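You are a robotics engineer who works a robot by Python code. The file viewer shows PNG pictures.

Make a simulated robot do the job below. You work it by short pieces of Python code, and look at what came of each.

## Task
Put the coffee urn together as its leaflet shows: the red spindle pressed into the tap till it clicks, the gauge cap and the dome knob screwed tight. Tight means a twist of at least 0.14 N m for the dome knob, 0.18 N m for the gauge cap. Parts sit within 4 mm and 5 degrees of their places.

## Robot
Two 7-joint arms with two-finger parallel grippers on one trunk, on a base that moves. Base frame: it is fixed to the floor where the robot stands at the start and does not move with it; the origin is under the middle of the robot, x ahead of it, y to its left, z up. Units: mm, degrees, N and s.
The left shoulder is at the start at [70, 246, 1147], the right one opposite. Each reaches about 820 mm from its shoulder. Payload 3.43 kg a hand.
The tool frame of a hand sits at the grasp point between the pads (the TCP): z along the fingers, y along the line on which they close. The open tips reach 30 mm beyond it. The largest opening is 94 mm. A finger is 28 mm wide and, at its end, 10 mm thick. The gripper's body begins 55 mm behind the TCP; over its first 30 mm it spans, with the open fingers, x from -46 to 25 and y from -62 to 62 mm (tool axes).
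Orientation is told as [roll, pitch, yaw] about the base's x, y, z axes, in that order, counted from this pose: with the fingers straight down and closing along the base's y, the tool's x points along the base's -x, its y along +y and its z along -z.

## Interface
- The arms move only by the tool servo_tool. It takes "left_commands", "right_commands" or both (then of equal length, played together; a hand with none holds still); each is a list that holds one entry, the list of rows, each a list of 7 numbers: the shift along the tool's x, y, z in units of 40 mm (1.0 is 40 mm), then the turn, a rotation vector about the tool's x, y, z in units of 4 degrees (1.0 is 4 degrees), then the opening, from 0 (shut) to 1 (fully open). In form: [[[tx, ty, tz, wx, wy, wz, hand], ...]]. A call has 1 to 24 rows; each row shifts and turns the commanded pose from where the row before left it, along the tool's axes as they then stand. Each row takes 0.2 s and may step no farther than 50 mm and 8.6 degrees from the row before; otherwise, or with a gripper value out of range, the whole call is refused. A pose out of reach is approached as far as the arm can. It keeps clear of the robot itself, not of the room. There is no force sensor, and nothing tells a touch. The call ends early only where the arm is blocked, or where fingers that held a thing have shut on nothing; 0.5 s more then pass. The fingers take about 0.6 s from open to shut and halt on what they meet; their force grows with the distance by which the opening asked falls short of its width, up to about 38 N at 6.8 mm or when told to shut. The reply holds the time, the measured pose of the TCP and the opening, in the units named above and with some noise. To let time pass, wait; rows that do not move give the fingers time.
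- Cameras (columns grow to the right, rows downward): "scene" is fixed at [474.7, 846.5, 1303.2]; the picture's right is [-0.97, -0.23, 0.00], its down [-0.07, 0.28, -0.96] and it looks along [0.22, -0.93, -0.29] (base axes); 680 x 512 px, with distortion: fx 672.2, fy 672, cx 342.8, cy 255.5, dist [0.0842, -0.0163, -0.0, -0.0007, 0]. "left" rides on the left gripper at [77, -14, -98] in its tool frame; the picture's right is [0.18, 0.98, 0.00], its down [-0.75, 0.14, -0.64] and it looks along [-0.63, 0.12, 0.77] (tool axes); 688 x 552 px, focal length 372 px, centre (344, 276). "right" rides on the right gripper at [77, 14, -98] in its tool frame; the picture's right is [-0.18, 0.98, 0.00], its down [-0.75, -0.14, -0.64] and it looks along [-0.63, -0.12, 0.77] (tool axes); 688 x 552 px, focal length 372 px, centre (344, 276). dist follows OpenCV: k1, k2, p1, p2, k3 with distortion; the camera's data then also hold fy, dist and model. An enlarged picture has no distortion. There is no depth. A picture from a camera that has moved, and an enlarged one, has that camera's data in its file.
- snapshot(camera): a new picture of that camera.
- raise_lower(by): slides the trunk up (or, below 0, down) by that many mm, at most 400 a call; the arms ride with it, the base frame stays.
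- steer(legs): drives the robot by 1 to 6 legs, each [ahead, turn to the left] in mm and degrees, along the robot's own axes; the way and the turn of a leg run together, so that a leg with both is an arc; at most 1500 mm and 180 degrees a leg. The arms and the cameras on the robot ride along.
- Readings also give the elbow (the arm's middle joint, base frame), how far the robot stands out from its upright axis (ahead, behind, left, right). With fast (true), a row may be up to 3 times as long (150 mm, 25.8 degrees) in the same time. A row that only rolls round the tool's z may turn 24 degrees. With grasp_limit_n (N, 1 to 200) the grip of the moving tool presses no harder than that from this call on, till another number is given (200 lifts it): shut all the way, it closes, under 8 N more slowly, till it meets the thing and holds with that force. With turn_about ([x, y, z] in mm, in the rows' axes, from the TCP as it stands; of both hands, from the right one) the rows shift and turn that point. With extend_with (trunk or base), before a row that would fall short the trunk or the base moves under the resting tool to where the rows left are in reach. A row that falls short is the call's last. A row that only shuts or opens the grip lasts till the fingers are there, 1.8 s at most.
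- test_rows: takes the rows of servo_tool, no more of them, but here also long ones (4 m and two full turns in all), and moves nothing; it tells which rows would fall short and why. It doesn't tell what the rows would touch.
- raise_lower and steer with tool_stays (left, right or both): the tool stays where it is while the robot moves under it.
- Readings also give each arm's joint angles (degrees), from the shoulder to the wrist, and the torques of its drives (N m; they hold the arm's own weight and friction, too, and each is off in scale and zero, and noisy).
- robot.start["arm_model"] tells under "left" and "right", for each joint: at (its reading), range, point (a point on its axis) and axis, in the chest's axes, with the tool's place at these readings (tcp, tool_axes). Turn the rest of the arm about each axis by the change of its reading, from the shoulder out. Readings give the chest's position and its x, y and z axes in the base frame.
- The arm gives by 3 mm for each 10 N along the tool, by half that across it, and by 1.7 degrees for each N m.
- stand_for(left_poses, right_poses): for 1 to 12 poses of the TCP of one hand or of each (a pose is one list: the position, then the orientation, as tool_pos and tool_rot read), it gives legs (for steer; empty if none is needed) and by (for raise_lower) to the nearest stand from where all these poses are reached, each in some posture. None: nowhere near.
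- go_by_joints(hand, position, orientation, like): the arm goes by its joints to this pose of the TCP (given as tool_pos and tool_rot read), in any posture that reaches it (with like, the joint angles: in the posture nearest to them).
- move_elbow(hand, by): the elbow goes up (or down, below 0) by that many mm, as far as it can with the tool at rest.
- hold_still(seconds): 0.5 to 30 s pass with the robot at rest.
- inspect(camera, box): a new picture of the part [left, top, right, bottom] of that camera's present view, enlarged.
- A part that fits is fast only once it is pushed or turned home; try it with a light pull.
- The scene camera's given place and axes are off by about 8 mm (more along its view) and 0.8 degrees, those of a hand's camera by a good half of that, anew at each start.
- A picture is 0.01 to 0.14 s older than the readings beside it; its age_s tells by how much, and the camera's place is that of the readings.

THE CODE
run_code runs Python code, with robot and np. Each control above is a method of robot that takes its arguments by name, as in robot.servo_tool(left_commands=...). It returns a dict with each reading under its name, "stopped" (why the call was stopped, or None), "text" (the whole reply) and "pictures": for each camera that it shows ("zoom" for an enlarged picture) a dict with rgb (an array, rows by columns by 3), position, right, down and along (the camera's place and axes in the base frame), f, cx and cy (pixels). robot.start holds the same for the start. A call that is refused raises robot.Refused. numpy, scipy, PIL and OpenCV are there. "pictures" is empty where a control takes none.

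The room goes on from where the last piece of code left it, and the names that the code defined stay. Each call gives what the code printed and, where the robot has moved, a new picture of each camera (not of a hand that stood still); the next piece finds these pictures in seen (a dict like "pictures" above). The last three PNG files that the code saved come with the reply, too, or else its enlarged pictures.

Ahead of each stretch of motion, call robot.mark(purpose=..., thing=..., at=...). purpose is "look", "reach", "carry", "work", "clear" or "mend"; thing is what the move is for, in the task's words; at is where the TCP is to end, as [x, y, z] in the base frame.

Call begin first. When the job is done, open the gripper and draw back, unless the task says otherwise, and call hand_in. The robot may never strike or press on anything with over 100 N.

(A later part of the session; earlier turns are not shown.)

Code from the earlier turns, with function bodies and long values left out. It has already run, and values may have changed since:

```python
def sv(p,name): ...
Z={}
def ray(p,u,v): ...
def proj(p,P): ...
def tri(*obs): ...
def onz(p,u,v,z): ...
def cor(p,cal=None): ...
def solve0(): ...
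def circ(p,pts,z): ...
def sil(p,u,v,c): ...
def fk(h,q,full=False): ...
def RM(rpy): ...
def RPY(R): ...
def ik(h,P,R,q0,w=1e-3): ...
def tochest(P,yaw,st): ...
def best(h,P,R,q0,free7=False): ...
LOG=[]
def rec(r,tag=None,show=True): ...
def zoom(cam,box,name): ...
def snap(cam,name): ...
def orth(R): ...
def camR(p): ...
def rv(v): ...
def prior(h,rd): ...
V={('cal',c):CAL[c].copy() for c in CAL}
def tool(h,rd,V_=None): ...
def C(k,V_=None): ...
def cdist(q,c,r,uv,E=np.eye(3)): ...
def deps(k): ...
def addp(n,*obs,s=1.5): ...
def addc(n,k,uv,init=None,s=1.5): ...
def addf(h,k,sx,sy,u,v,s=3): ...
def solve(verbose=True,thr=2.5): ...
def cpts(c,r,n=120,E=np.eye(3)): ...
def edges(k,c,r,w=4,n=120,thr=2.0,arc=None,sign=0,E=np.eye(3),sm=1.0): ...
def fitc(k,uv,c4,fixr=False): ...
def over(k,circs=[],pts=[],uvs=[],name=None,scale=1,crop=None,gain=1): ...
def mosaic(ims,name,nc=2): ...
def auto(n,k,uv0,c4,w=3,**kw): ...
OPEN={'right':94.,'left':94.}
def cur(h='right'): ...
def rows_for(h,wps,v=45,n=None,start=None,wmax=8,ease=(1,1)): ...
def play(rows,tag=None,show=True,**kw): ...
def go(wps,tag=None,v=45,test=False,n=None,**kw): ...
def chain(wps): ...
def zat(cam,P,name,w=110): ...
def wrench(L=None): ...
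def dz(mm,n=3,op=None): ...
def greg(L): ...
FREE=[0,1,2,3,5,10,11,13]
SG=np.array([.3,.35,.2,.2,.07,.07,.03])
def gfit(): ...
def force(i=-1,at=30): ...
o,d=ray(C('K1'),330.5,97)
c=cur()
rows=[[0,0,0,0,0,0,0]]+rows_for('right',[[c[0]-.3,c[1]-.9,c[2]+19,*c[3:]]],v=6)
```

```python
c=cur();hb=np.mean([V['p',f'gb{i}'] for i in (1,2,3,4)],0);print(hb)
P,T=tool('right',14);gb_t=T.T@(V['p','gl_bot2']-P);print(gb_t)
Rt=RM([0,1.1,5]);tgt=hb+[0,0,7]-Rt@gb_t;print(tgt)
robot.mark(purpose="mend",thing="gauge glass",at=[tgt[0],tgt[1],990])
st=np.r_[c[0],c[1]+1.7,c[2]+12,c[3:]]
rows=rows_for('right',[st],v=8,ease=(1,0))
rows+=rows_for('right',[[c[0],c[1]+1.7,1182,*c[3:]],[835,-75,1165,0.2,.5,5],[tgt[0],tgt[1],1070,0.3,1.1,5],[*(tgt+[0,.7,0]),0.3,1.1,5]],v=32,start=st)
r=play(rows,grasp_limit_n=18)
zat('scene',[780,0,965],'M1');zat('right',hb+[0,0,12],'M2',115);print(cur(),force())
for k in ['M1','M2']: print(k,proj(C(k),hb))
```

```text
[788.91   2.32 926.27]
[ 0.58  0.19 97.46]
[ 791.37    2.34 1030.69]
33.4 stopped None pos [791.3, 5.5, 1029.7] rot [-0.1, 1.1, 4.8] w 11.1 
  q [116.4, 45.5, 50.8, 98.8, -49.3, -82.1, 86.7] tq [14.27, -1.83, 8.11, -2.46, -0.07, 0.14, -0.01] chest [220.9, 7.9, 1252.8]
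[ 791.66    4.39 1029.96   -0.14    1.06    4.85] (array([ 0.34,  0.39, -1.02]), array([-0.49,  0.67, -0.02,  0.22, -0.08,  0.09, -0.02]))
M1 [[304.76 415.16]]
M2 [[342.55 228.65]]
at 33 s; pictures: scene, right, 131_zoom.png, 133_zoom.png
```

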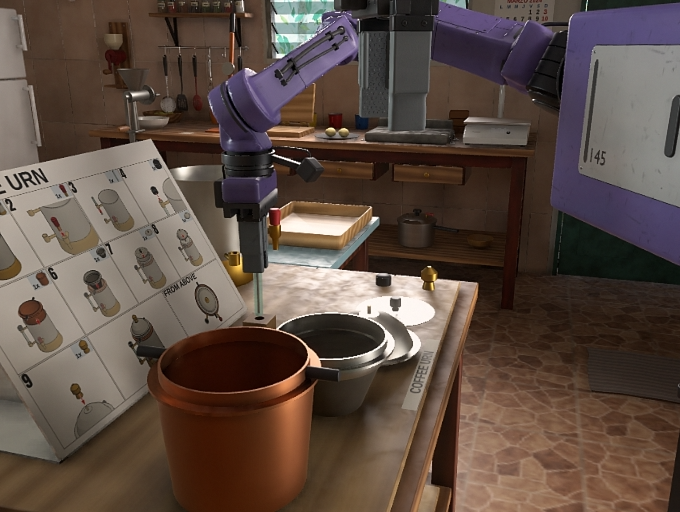

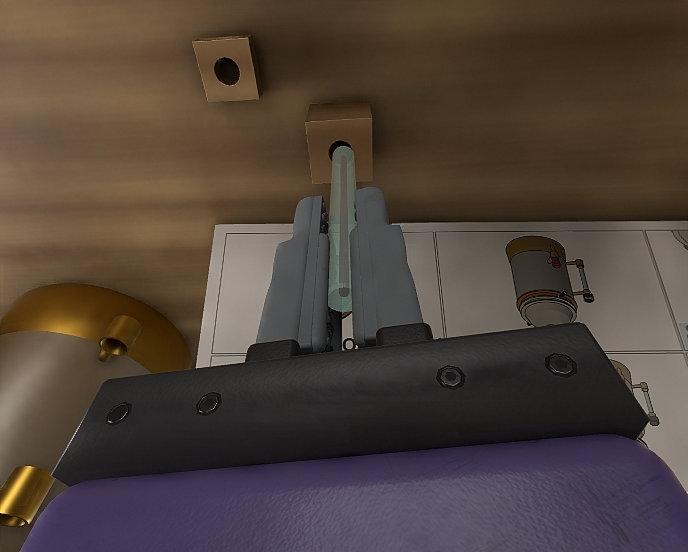

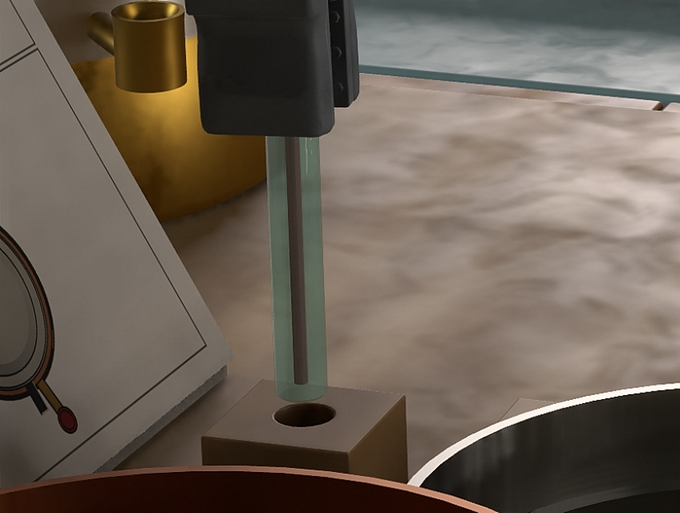

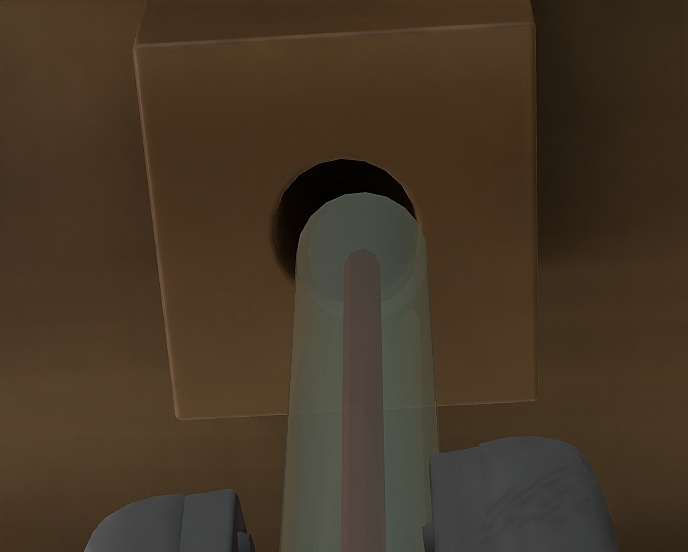

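```python
FREE.append(16)
addp('hole',('M1',305,415),('M2',344.5,229.5));addp('gl_bot3',('M1',301.3,391),('M2',361.5,256))
addp('gb1',('M2',135,47),s=3);addp('gb2',('M2',534,24),s=3);addp('gb3',('M2',538,401),s=3);addp('gb4',('M2',176,419),s=3)
solve(['hole','gl_bot3',16]);c=cur();d=V['p','hole']-V['p','gl_bot3'];print(c,d)
r=go([[c[0]+d[0],c[1]+d[1],c[2]-2.5,*c[3:]],[c[0]+d[0],c[1]+d[1],c[2]+d[2]-3,*c[3:]]],v=3);F,e=force();print(F)
if F[2]>-3.5:
    dd=V['p','hole'][2]-3-892.6
    c2=cur();r=go([[c2[0],c2[1],c2[2]-dd,*c2[3:]]],v=9);print(force())
zat('scene',[780,0,965],'N1');zoom('right',[275,150,410,330],'N2');print(cur())
```

```text
cost 82.7 big: []
('p', 'hole') [788.74   2.31 926.27] +- [0.4 0.4 0.9]
('st', 'right', 16) [-0.22 -0.18 -0.18 -0.    0.01 -0.  ] +- [0.4 0.3 0.6 0.1 0.1 0.1]
('p', 'gl_bot3') [788.88   3.89 932.86] +- [0.4 0.4 0.9]
[ 791.45    4.21 1029.78   -0.14    1.07    4.84] [-0.14 -1.57 -6.59]
35.0 stopped None pos [790.9, 1.3, 1020.7] rot [0.1, 1.0, 4.7] w 11.1 
  q [115.8, 46.0, 50.3, 99.3, -50.7, -80.6, 86.2] tq [13.91, -1.58, 7.68, -2.89, -0.07, -0.27, -0.02] chest [221.1, 8.0, 1252.8]
[-0.17 -1.75 -0.08]
36.5 stopped None pos [790.9, 1.0, 990.2] rot [0.2, 0.9, 4.7] w 11.1 
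  q [112.1, 45.6, 50.2, 98.5, -54.4, -77.0, 85.5] tq [13.31, -1.98, 6.51, -1.84, -0.12, -0.39, 0.05] chest [221.7, 7.8, 1251.2]
(array([-0.72, -2.34, -2.2 ]), array([-1.46,  0.2 , -1.55,  0.4 , -0.09, -0.47,  0.04]))
[790.6    0.97 990.4    0.15   0.87   4.73]
at 37 s; pictures: scene, right, 137_zoom.png, 138_zoom.png
```

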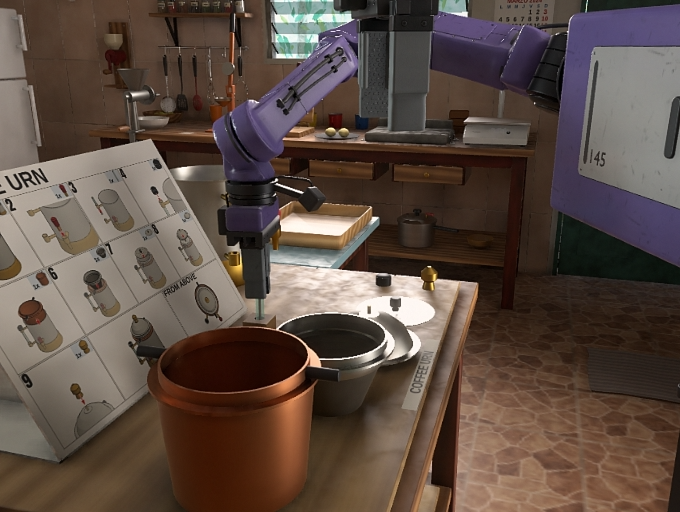

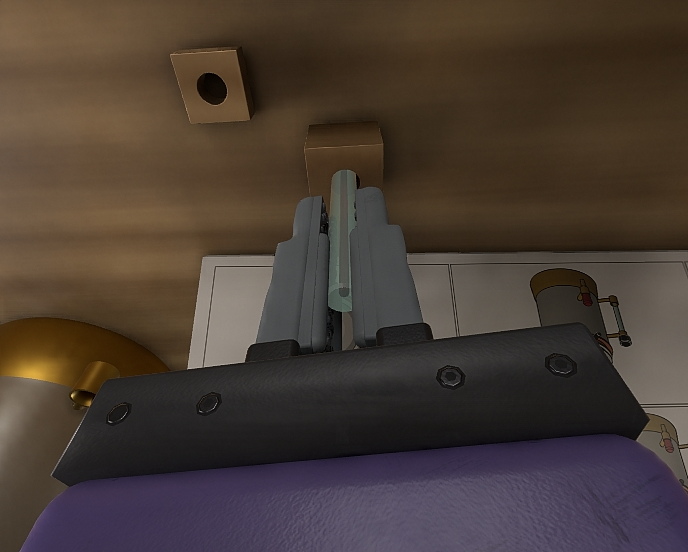

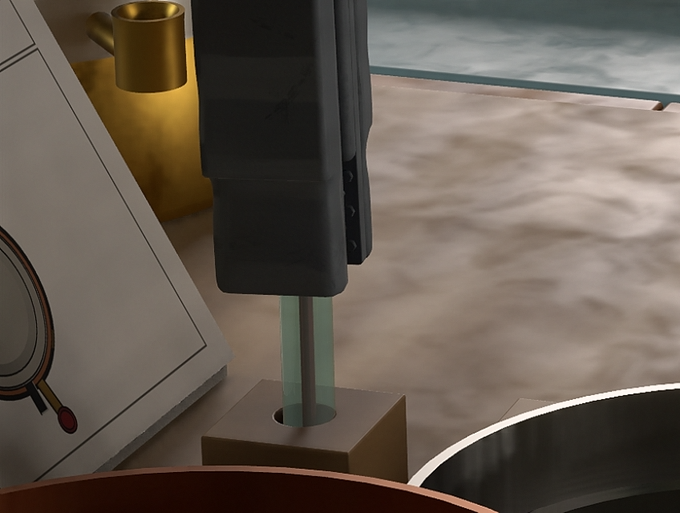

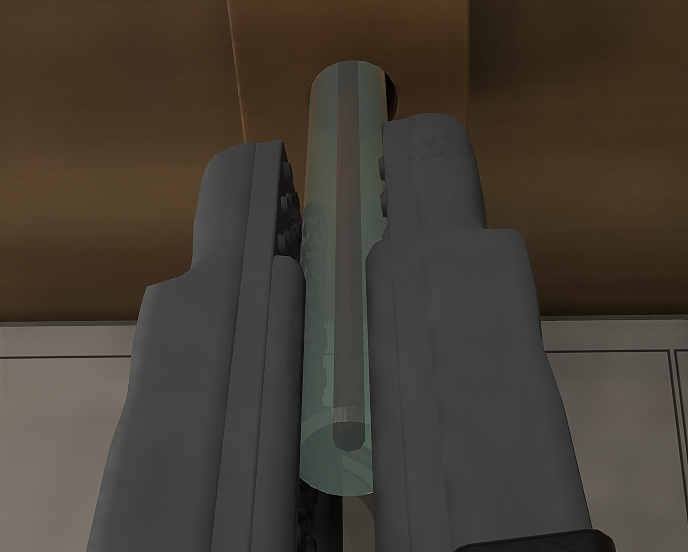

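```python
c=cur();CMD=[c[:3]+[0,-.35,-.6],RM([0,c[4]+.1,c[5]+.1])];CL={}
_play=play
def play(rows,tag=None,show=True,**kw):
    r=_play(rows,tag,show,**kw)
    for w in rows:
        CMD[0]=CMD[0]+CMD[1]@np.array(w[:3])*40;CMD[1]=CMD[1]@rv(np.array(w[3:6])*4)
    CL[len(LOG)-1]=np.r_[CMD[0],RPY(CMD[1])]
    if show: print('  cmd',CL[len(LOG)-1],'F',force()[0])
    return r
def cmd(): return np.r_[CMD[0],RPY(CMD[1])]
robot.mark(purpose="mend",thing="gauge glass",at=[788.3,1.5,1028.3])
rows=[[0,0,0,0,0,0,24/94]];OPEN['right']=24
rows+=rows_for('right',[[788.3,1.4,1028.0,0,0,5]],v=16,start=cmd())+[[0,0,0,0,0,0,0]]
r=play(rows,grasp_limit_n=18)
zat('scene',[780,0,965],'O1');zoom('right',[275,110,410,290],'O2');print(cur())
```

```text
39.5 stopped None pos [789.3, 1.9, 1028.6] rot [-0.1, 0.2, 4.9] w 10.8 
  q [117.7, 46.1, 49.5, 100.4, -50.5, -80.8, 87.0] tq [13.94, -2.89, 8.26, -3.11, 0.05, 0.03, -0.01] chest [221.6, 7.3, 1251.2]
  cmd [ 788.3    1.4 1028.    -0.    -0.     5. ] F [-0.    0.01 -0.06]
[ 789.1     1.75 1028.97   -0.1     0.21    4.87]
at 40 s; pictures: scene, right, 141_zoom.png, 142_zoom.png
```

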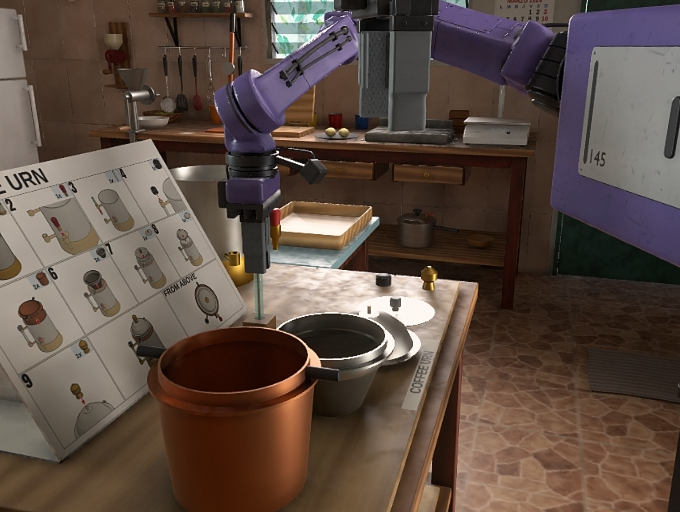

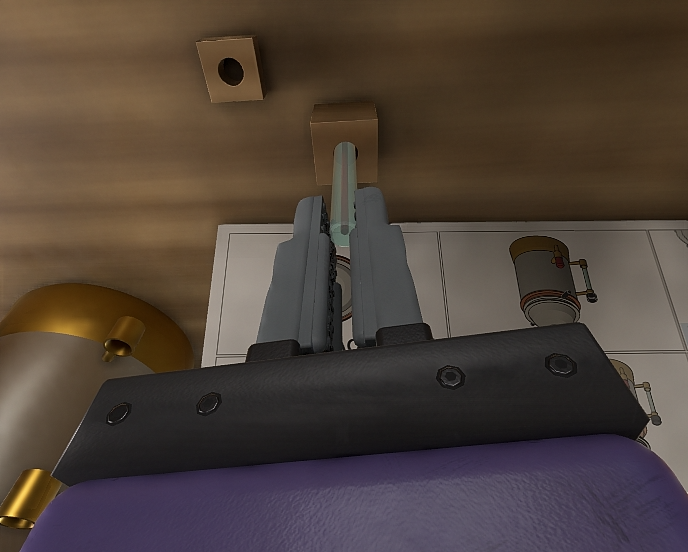

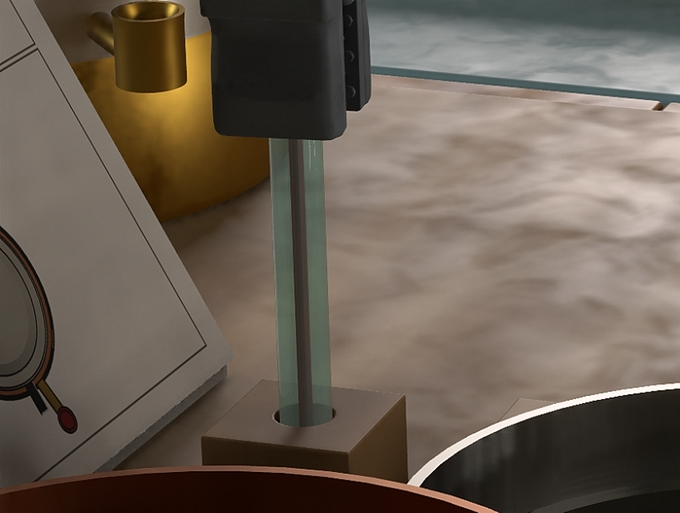

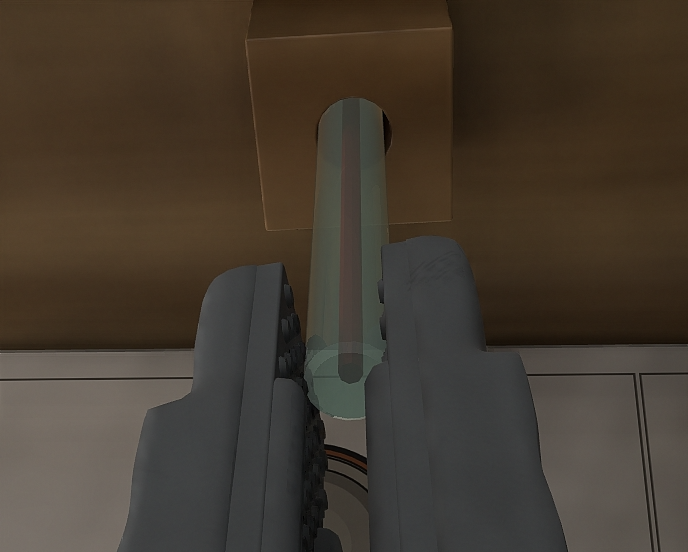

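```python
FREE.append(len(LOG)-1)
c=cmd();robot.mark(purpose="carry",thing="gauge glass",at=[892,-162,1101])
rows=rows_for('right',[[c[0],c[1],1075,0,0,5],[820,-48,1190,0,0,5],[892,-162,1222,0,0,5]],v=36,start=c)+dz(13.5,3)
r=play(rows)
gu=V['c','gupc']
zat('scene',gu[:3]+[0,0,60],'P1',135);zat('right',gu[:3]+[0,0,5],'P3',115);print(cur())
for k in ['P1','P3']: print(k,proj(C(k),gu[:3]))
```

```text
42.8 stopped None pos [894.0, -161.1, 1210.1] rot [-0.1, 0.2, 4.9] w 10.8 
  q [133.8, 56.4, 50.5, 76.1, -29.1, -116.2, 70.7] tq [13.14, -6.91, 8.11, -2.94, -0.1, 0.15, 0.0] chest [221.4, 6.3, 1252.2]
  cmd [ 892.  -162.  1208.5    0.     0.     5. ] F [ 0.49  0.31 -0.91]
[ 893.84 -160.72 1210.12   -0.1     0.21    4.85]
P1 [[349.32 443.91]]
P3 [[342.56 261.96]]
at 43 s; pictures: scene, right, 145_zoom.png, 147_zoom.png
```

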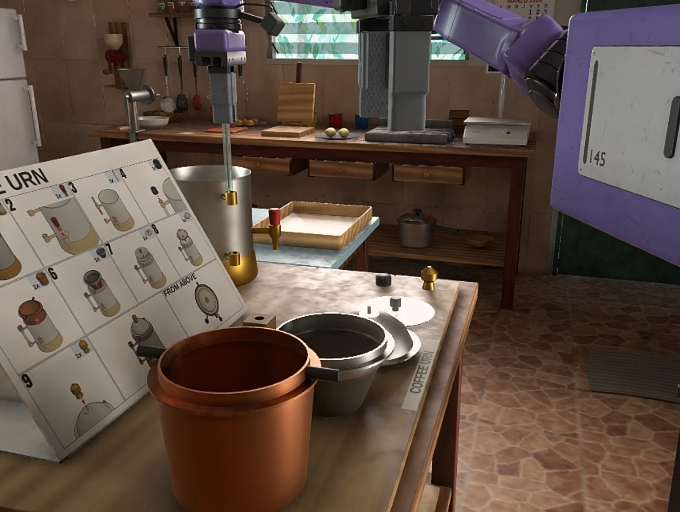

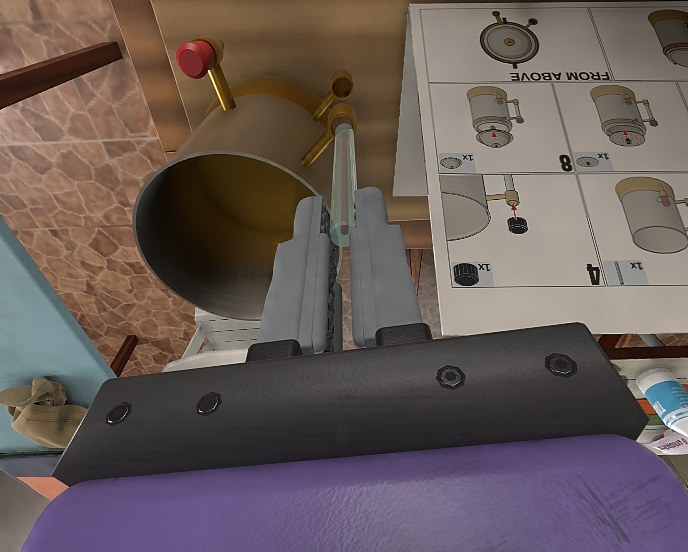

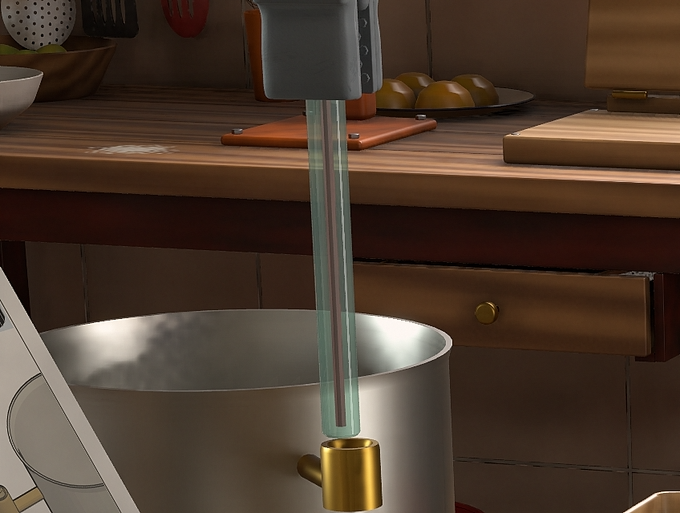

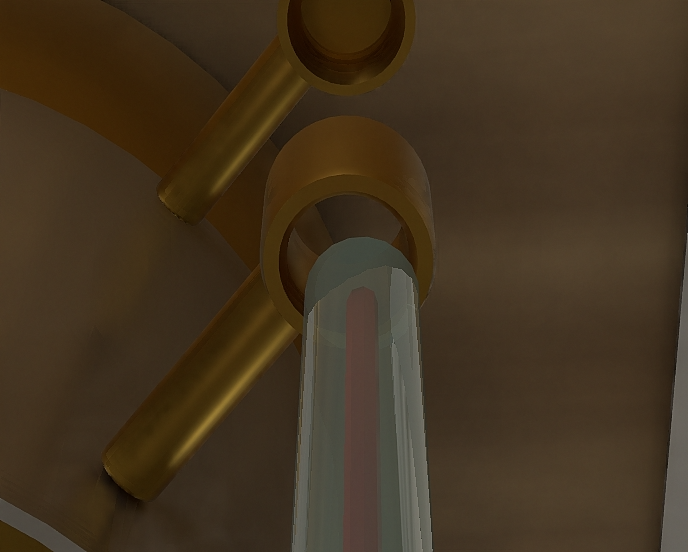

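```python
FREE.append(len(LOG)-1)
addc('gupc','P3',[(348,174),(261,260),(435,260),(287,199),(409,199),(282,318),(424,300)],s=1.5)
addp('gl_bot4',('P1',340.5,432),('P3',360.5,292))
solve(['gl_bot4','gupc']);d=V['c','gupc'][:3]-V['p','gl_bot4'];print(cur(),d)
o,dr=ray(C('P1'),326,103);print('glass under tips',o+dr*(V['p','gl_bot4'][1]-o[1])/dr[1])
def rel(dp,n=2,drot=(0,0,0),op=None):
    c=cmd();w=np.r_[c[:3]+dp,c[3:]+drot,OPEN['right'] if op is None else op];return rows_for('right',[w],n=n,start=c,ease=(0,0))
r=play(rel([d[0]*.9,d[1]*.8,-1.5],2))
zat('scene',gu[:3]+[0,0,60],'Q1',135);zat('right',gu[:3]+[0,0,5],'Q3',115);print(cur())
```

```text
cost 85.5 big: []
('c', 'gupc') [ 891.32 -161.78 1069.45    9.14] +- [0.4 0.3 0.8 0. ]
('p', 'gl_bot4') [ 893.15 -160.59 1073.38] +- [0.5 0.4 0.9]
[ 893.72 -161.1  1210.1    -0.11    0.21    4.85] [-1.83 -1.19 -3.93]
glass under tips [ 892.77 -160.59 1176.81]
43.5 stopped None pos [891.9, -161.9, 1207.9] rot [-0.1, 0.2, 4.9] w 10.8 
  q [134.1, 57.1, 50.3, 77.1, -29.4, -116.0, 71.0] tq [13.92, -6.96, 7.92, -3.04, -0.06, 0.14, 0.08] chest [221.3, 6.4, 1252.2]
  cmd [ 890.36 -162.95 1207.      0.      0.      5.  ] F [ 0.14  0.07 -0.02]
[ 891.03 -161.63 1207.9    -0.11    0.17    4.85]
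at 44 s; pictures: scene, 150_zoom.png, 152_zoom.png
```

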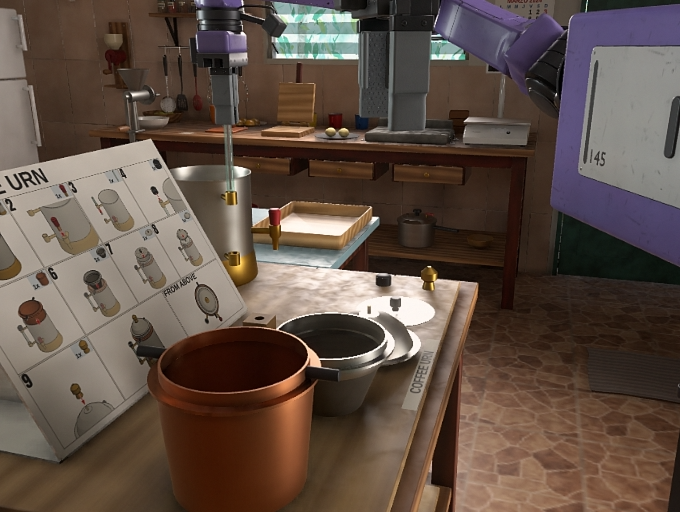

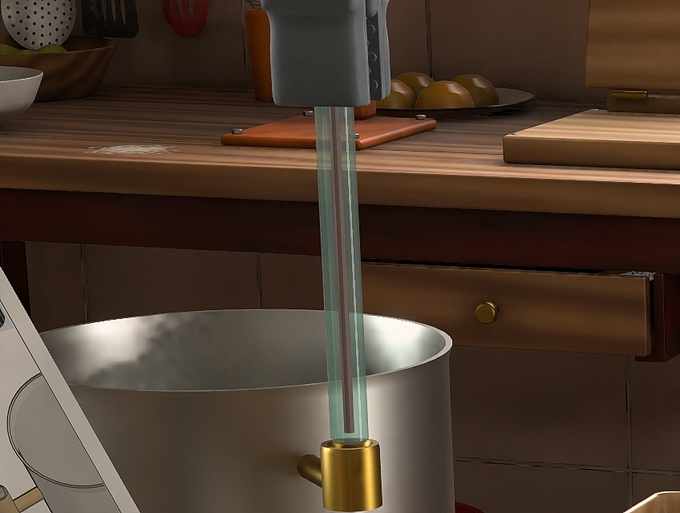

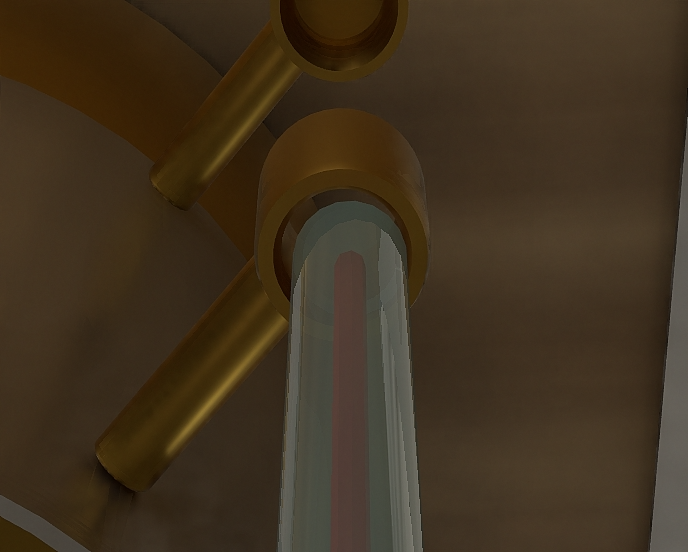

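```python
FREE.append(len(LOG)-1)
r=play(rel([0,-.4,-9],4));F=force(at=130)[0];print(F)
if F[2]>-3:
    r=play(rel([0,0,-24],5));F=force(at=105)[0];print(F)
zat('scene',gu[:3]+[0,0,20],'R1_',135);zoom('right',[275,90,410,290],'R2_');print(cur())
```

```text
45.0 stopped None pos [893.0, -162.8, 1197.0] rot [0.0, 0.2, 4.9] w 10.8 
  q [133.4, 57.6, 50.0, 77.6, -30.7, -114.4, 70.1] tq [13.12, -7.03, 8.13, -3.46, -0.11, 0.11, -0.02] chest [221.3, 6.4, 1252.2]
  cmd [ 890.36 -163.35 1198.      0.      0.      5.  ] F [ 0.72 -0.02 -0.4 ]
[ 0.49 -0.   -0.45]
46.4 stopped None pos [891.6, -162.5, 1174.3] rot [-0.1, 0.2, 4.9] w 10.8 
  q [131.8, 58.6, 49.3, 79.6, -33.5, -110.6, 69.0] tq [13.09, -6.66, 8.4, -2.73, -0.02, 0.18, -0.01] chest [221.5, 6.4, 1252.2]
  cmd [ 890.36 -163.35 1174.      0.      0.      5.  ] F [ 0.15  0.48 -0.65]
[ 0.15  0.37 -0.67]
[ 891.48 -162.22 1173.76   -0.1     0.23    4.86]
at 46 s; pictures: scene, right, 156_zoom.png, 157_zoom.png
```

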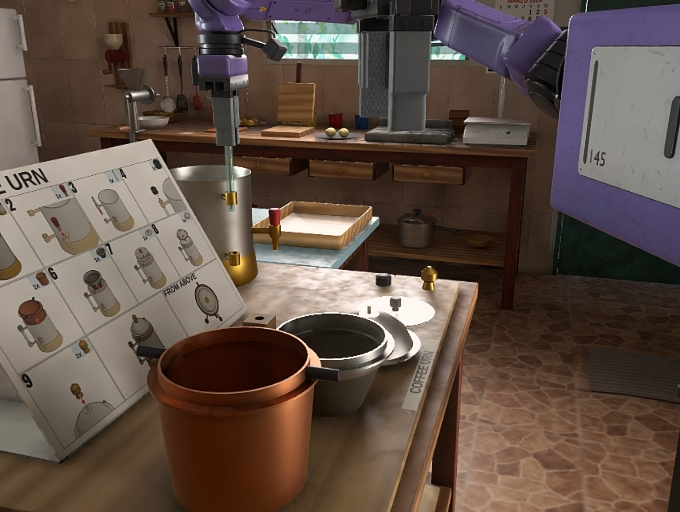

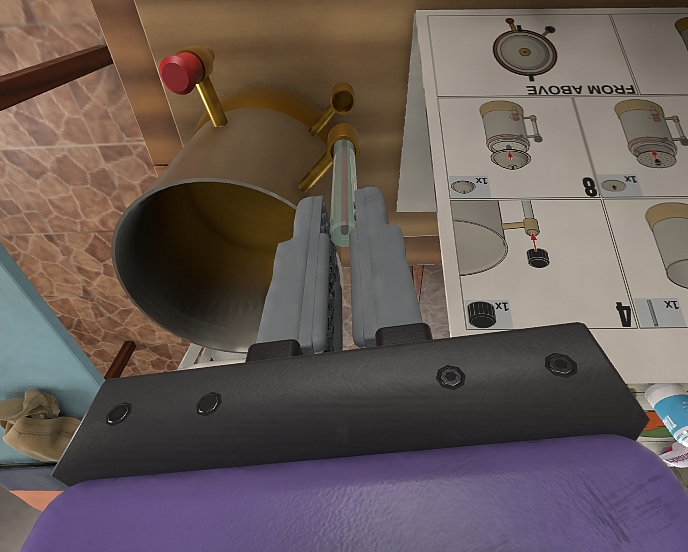

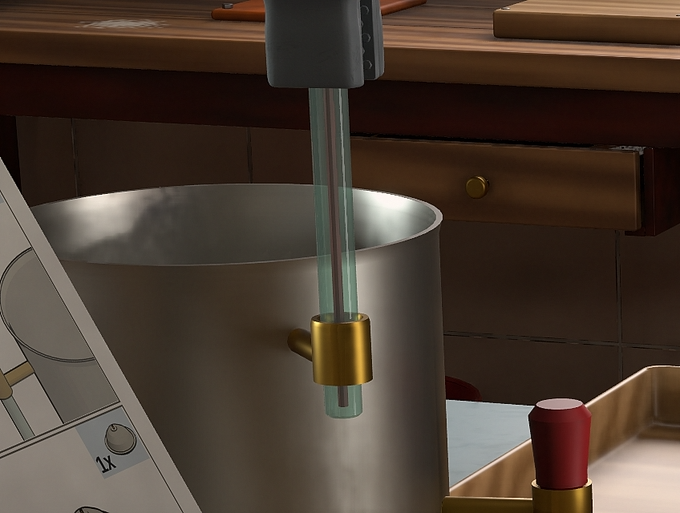

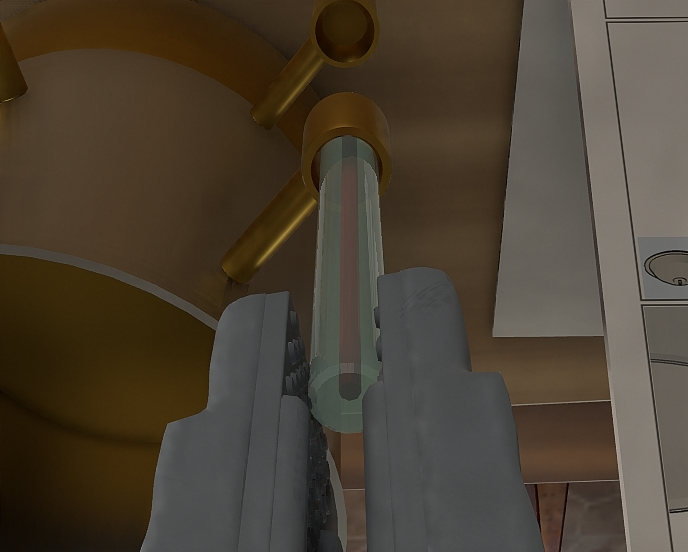

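```python
FREE+= [len(LOG)-2,len(LOG)-1]
c=cmd();r=play(rows_for('right',[[c[0]+.2,c[1]+.5,1106,0,0,5]],v=10,start=c))
zat('scene',[891,-162,1025],'S1',135);zat('right',[891,-162,985],'S3',115);print(cur())
```

```text
48.6 stopped None pos [891.9, -161.3, 1106.9] rot [-0.1, 0.2, 4.9] w 10.8 
  q [124.6, 61.4, 49.7, 83.1, -42.1, -100.4, 65.5] tq [13.14, -5.74, 8.56, -2.37, -0.1, 0.12, 0.0] chest [222.5, 6.9, 1252.6]
  cmd [ 890.56 -162.85 1106.      0.      0.      5.  ] F [ 0.11  0.1  -0.51]
[ 890.88 -161.54 1106.61   -0.11    0.23    4.83]
at 49 s; pictures: scene, right, 160_zoom.png, 162_zoom.png
```

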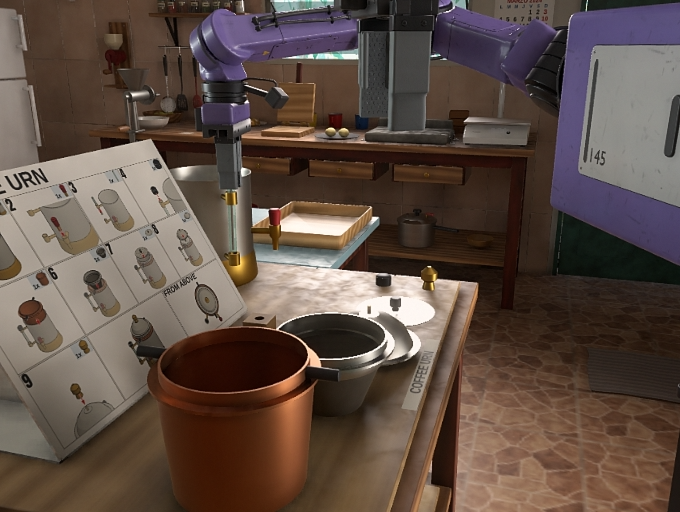

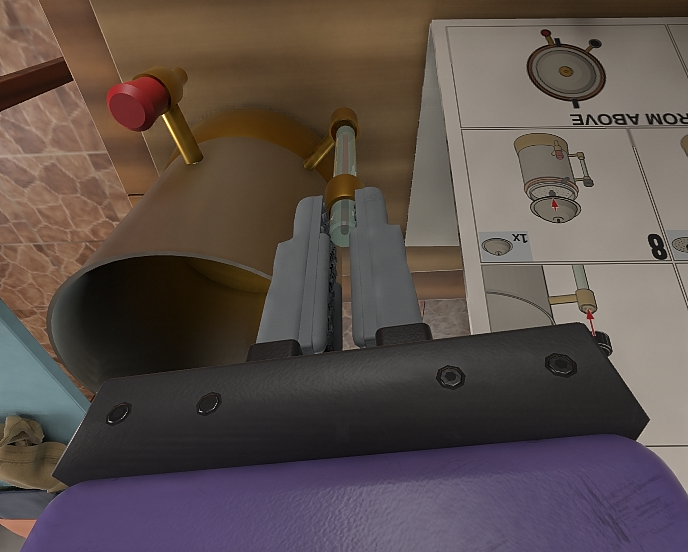

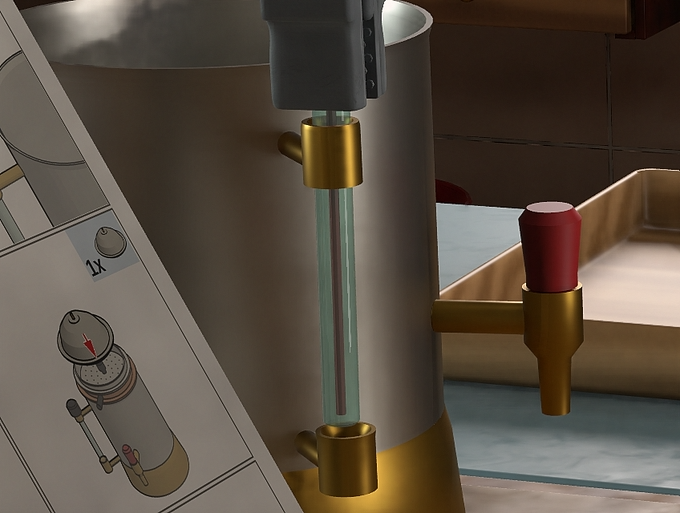

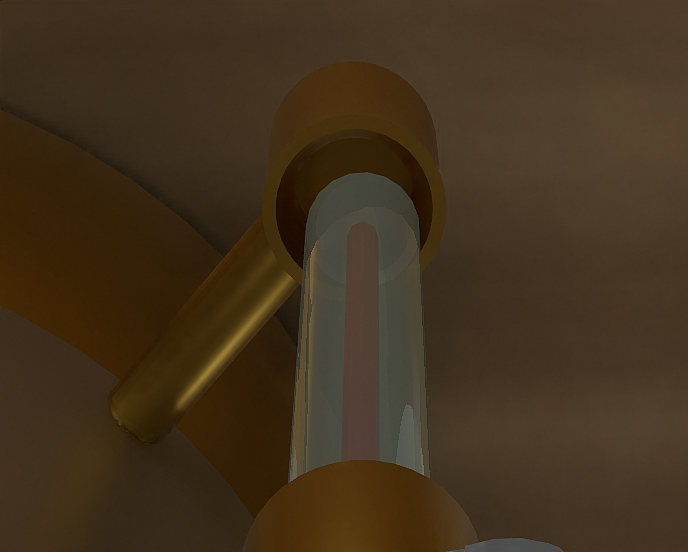

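```python
FREE+= [len(LOG)-1]
r=play(rel([-.4,-.6,-6.2],3,drot=(0,.3,0)))
zat('scene',[891,-162,1025],'T0',135)
if force()[0][2]>-4:
    robot.mark(purpose="clear",thing="gauge glass",at=[891,-162,1115])
    r=play([[0,0,0,0,0,0,26/94]]+rel([0,0,14],2,op=34))
zat('scene',[891,-162,1025],'T1',135);zat('right',[891,-162,1030],'T3',170);print(cur())
```

```text
49.8 stopped None pos [890.9, -161.2, 1100.4] rot [0.0, 0.3, 5.2] w 10.8 
  q [123.9, 61.3, 49.5, 83.0, -42.5, -99.5, 64.7] tq [11.47, -6.18, 7.35, -2.48, 0.01, -0.03, 0.03] chest [222.0, 7.1, 1252.6]
  cmd [ 890.16 -163.45 1099.8     0.      0.3     5.  ] F [-0.61 -0.27 -3.25]
51.1 stopped None pos [892.4, -163.3, 1113.1] rot [0.0, 0.3, 5.2] w 34.0 
  q [125.5, 61.0, 49.3, 82.5, -40.9, -101.5, 65.3] tq [13.88, -6.84, 8.47, -3.09, 0.06, -0.03, -0.01] chest [222.3, 7.0, 1252.6]
  cmd [ 890.16 -163.45 1113.8     0.      0.3     5.  ] F [-0.78 -0.35  1.09]
[ 891.54 -162.74 1113.37   -0.04    0.34    5.14]
at 51 s; pictures: scene, right, 165_zoom.png, 167_zoom.png, 169_zoom.png
```

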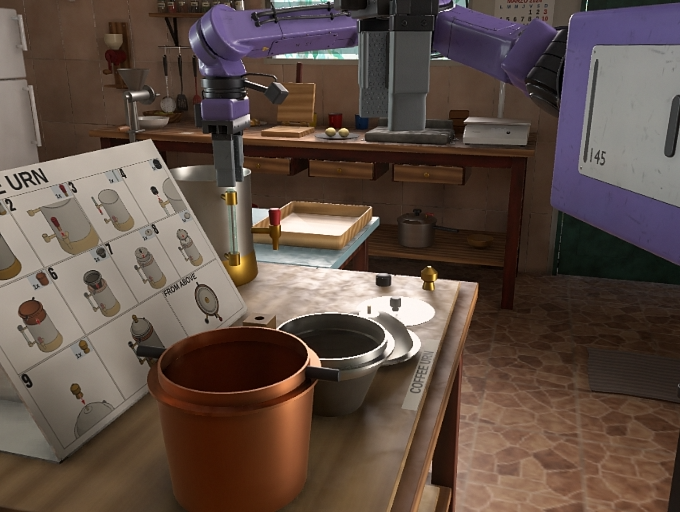

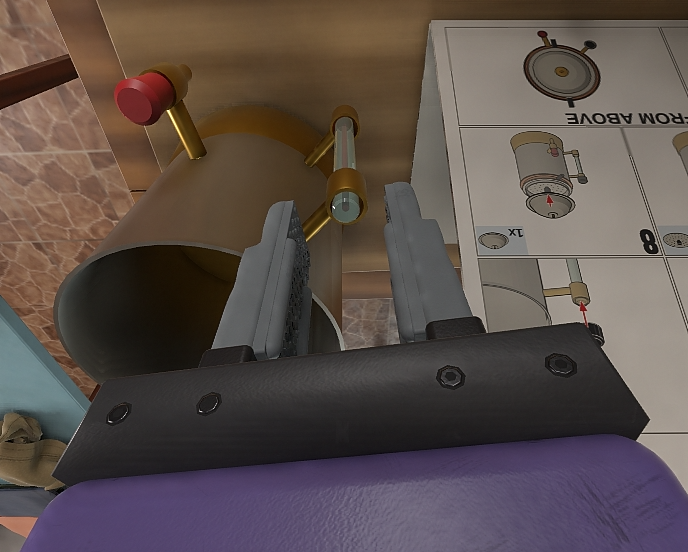

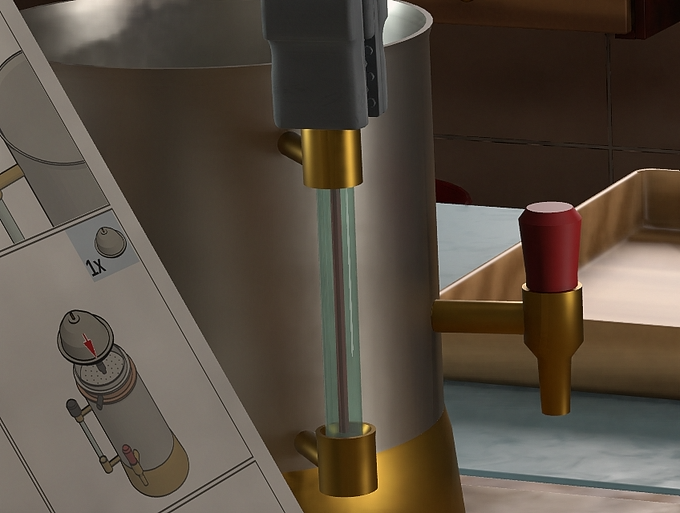

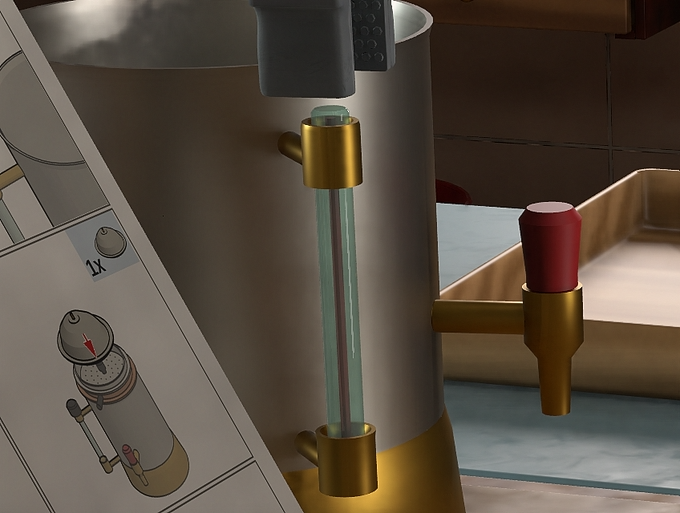

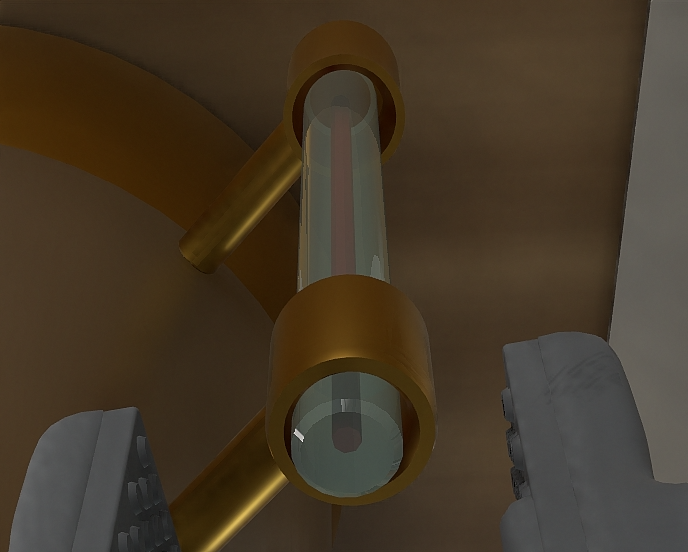

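```python
FREE+=[len(LOG)-1];ct=V['p','cap_top'];print(ct)
def goc(wps,v=42,**kw): return rows_for('right',wps,v=v,start=cmd(),**kw)
chain([[ct[0],ct[1],960,0,0,100],[ct[0],ct[1],926,0,0,100],[ct[0],ct[1],960,0,0,100],[891,-162,1120,0,0,195],[891,-162,1100,0,0,100],[891,-162,1100,0,0,0],[891,-162,1100,0,0,-95]])
rows=goc([[780,-195,1095,0,0,45,40],[ct[0],ct[1]-.5,985,0,0,98,44],[ct[0]-1,ct[1]-1,955,0,0,100,44]])
print(len(rows),robot.test_rows(right_commands=[rows])['text'])
```

```text
[ 657.28 -272.63  908.97]
every row is in reach
15 every row is in reach
at 51 s; pictures: scene
```

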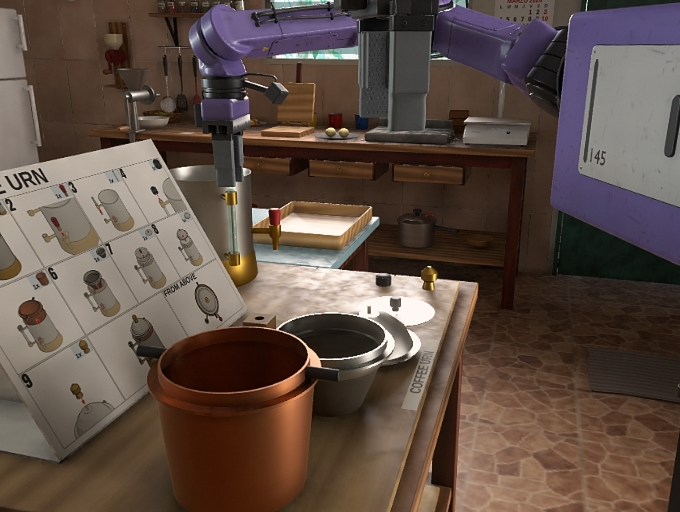

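```python
robot.mark(purpose="reach",thing="gauge cap",at=[ct[0],ct[1],926.5])
r=play(rows)
zat('scene',[625,-272,925],'U1',115);zat('right',ct,'U2',150);print(cur())
P,T=tool('right',len(LOG)-1);w=r['right_gripper_width']/2+.75
for k in ['U1','U2']: print(k,proj(C(k),ct),[(sx,sy,proj(C(k),P+T@np.array([sx*13.8,sy*w,30]))[0].round(0)) for sx in(1,-1) for sy in (1,-1)])
```

```text
54.7 stopped None pos [657.1, -275.9, 955.9] rot [0.2, -0.1, 99.9] w 44.0 
  q [132.5, 133.5, 41.1, 133.3, -77.9, -122.4, -23.3] tq [1.76, -7.68, 6.38, 3.28, -0.11, 0.1, 0.0] chest [220.9, 8.1, 1251.4]
  cmd [ 656.28 -273.63  955.      0.      0.    100.  ] F [ 0.87 -0.   -0.8 ]
[ 656.85 -275.67  955.37    0.19   -0.06   99.9 ]
U1 [[230.06 298.39]] [(1, 1, array([310., 230.])), (1, -1, array([159., 228.])), (-1, 1, array([312., 259.])), (-1, -1, array([158., 257.]))]
U2 [[344.1  275.29]] [(1, 1, array([591., 154.])), (1, -1, array([ 64., 244.])), (-1, 1, array([617., 423.])), (-1, -1, array([145., 495.]))]
at 55 s; pictures: scene, right, 175_zoom.png, 177_zoom.png
```

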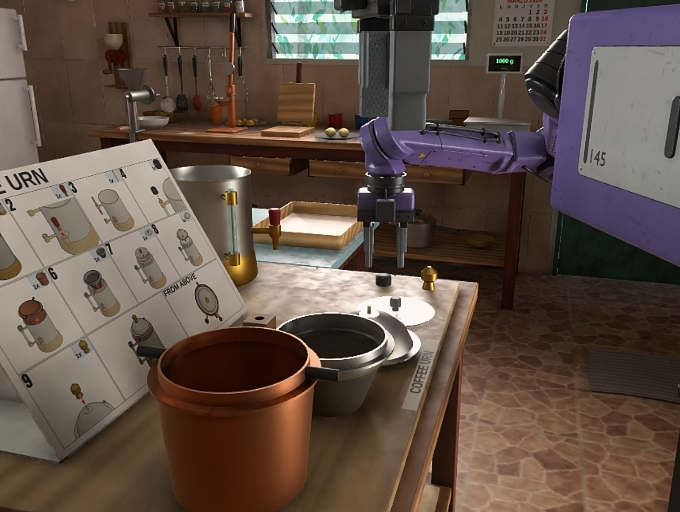

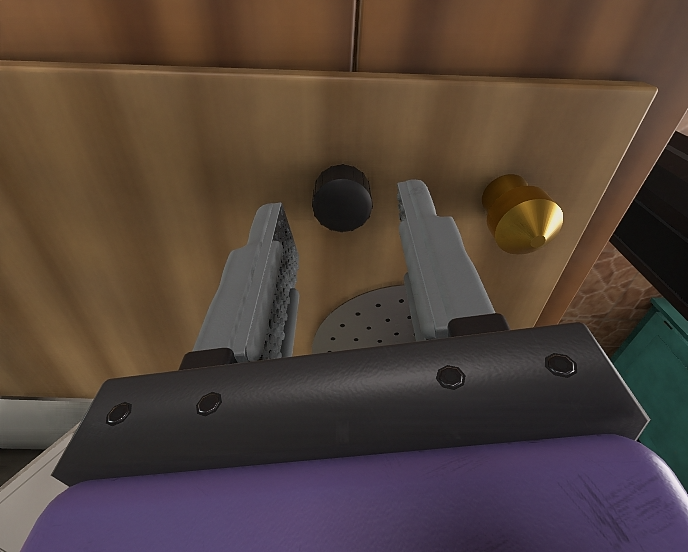

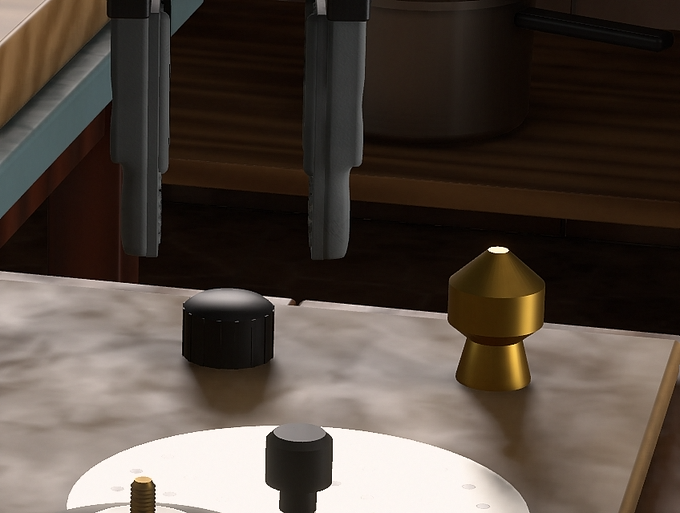

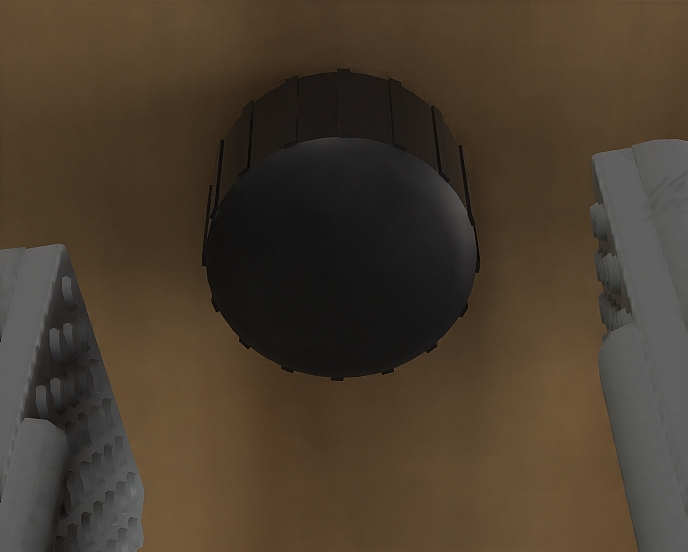

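```python
FREE+=[len(LOG)-1]
zat('right',V['p','knob_top']-[0,0,18],'U3',125)
addc('cap_sh','U2',[(340,137),(206,262),(476,255),(338,377),(245,173),(440,175),(243,343),(435,345)],[657,-272.6,906,13],s=2)
addc('cap_sh','U1',[(183,310),(273.5,310),(228,321.5)],s=1)
addf('right','U1',-1,1,311,260,s=2);addf('right','U1',-1,-1,158,257,s=2)
addp('knob_top',('U1',498.5,250))
solve(['cap_sh','knob_top',len(LOG)-1]);print(cur());print(proj(C('U3'),V['p','knob_top']))
cs=V['c','cap_sh']
for z in [890,891,892,893]: print(z,cdist(C('U2'),np.r_[cs[:2],z],cs[3],np.array([(342,72),(270,92),(415,92)],float)),cdist(C('U1'),np.r_[cs[:2],z],cs[3],np.array([(227,368)],float)))
```

```text
cost 89.1 big: []
('p', 'knob_top') [ 577.68 -269.5   931.56] +- [0.5 0.7 0.9]
('c', 'cap_sh') [ 657.73 -272.37  906.28   13.53] +- [0.4 0.7 0.8 0.1]
('st', 'right', 27) [ 0.14  0.03 -0.02  0.   -0.    0.  ] +- [0.4 0.7 0.5 0.1 0.1 0.1]
[ 656.99 -275.64  955.35    0.19   -0.06   99.9 ]
[[437.66 401.35]]
890 [-5.21 -5.07 -2.08] [-5.79]
891 [-1.18 -1.73  1.08] [-2.63]
892 [2.88 1.69 4.32] [0.53]
893 [6.99 5.18 7.64] [3.69]
at 55 s; pictures: 179_zoom.png
```

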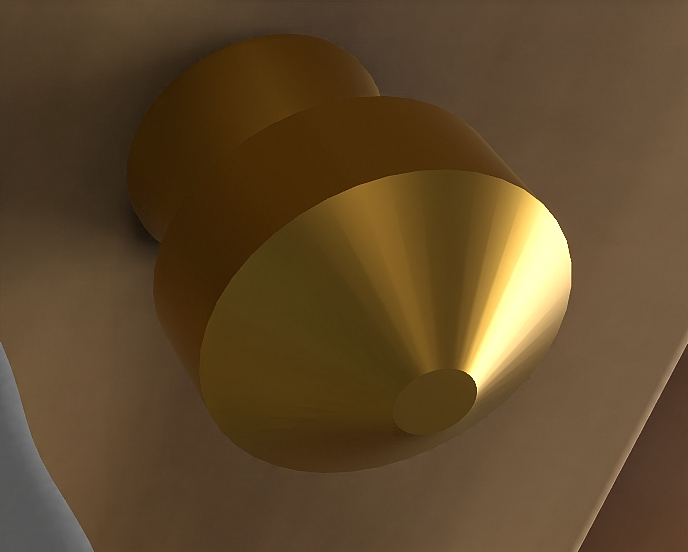

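```python
addp('knob_top',('U3',434.5,402),s=2)
addc('knob_sh','U3',[(199,365),(440,169),(572,265),(330,473),(300,215),(545,205),(510,390),(230,440)],[577.7,-269.5,921,13.5],s=2)
addc('knob_sh','U1',[(449,283),(546,287),(497,298)],s=1)
c=cmd()
r=play(goc([[c[0]+.7,c[1]+2.7,926,0,0,100,36]],v=14)+[[0,0,0,0,0,0,0]],grasp_limit_n=16)
zat('scene',[625,-272,925],'V1',115);zoom('right',[270,150,420,290],'V2');print(cur())
```

```text
57.0 stopped None pos [657.1, -270.7, 927.2] rot [0.1, -0.1, 99.9] w 26.1 
  q [131.5, 132.5, 36.5, 131.2, -84.8, -114.7, -26.9] tq [1.65, -6.88, 6.81, 3.67, -0.05, 0.11, -0.01] chest [221.2, 8.2, 1251.3]
  cmd [ 656.98 -270.93  926.      0.      0.    100.  ] F [0.07 0.08 0.5 ]
[ 657.17 -271.01  927.33    0.13   -0.07   99.95]
at 57 s; pictures: scene, right, 181_zoom.png, 182_zoom.png
```

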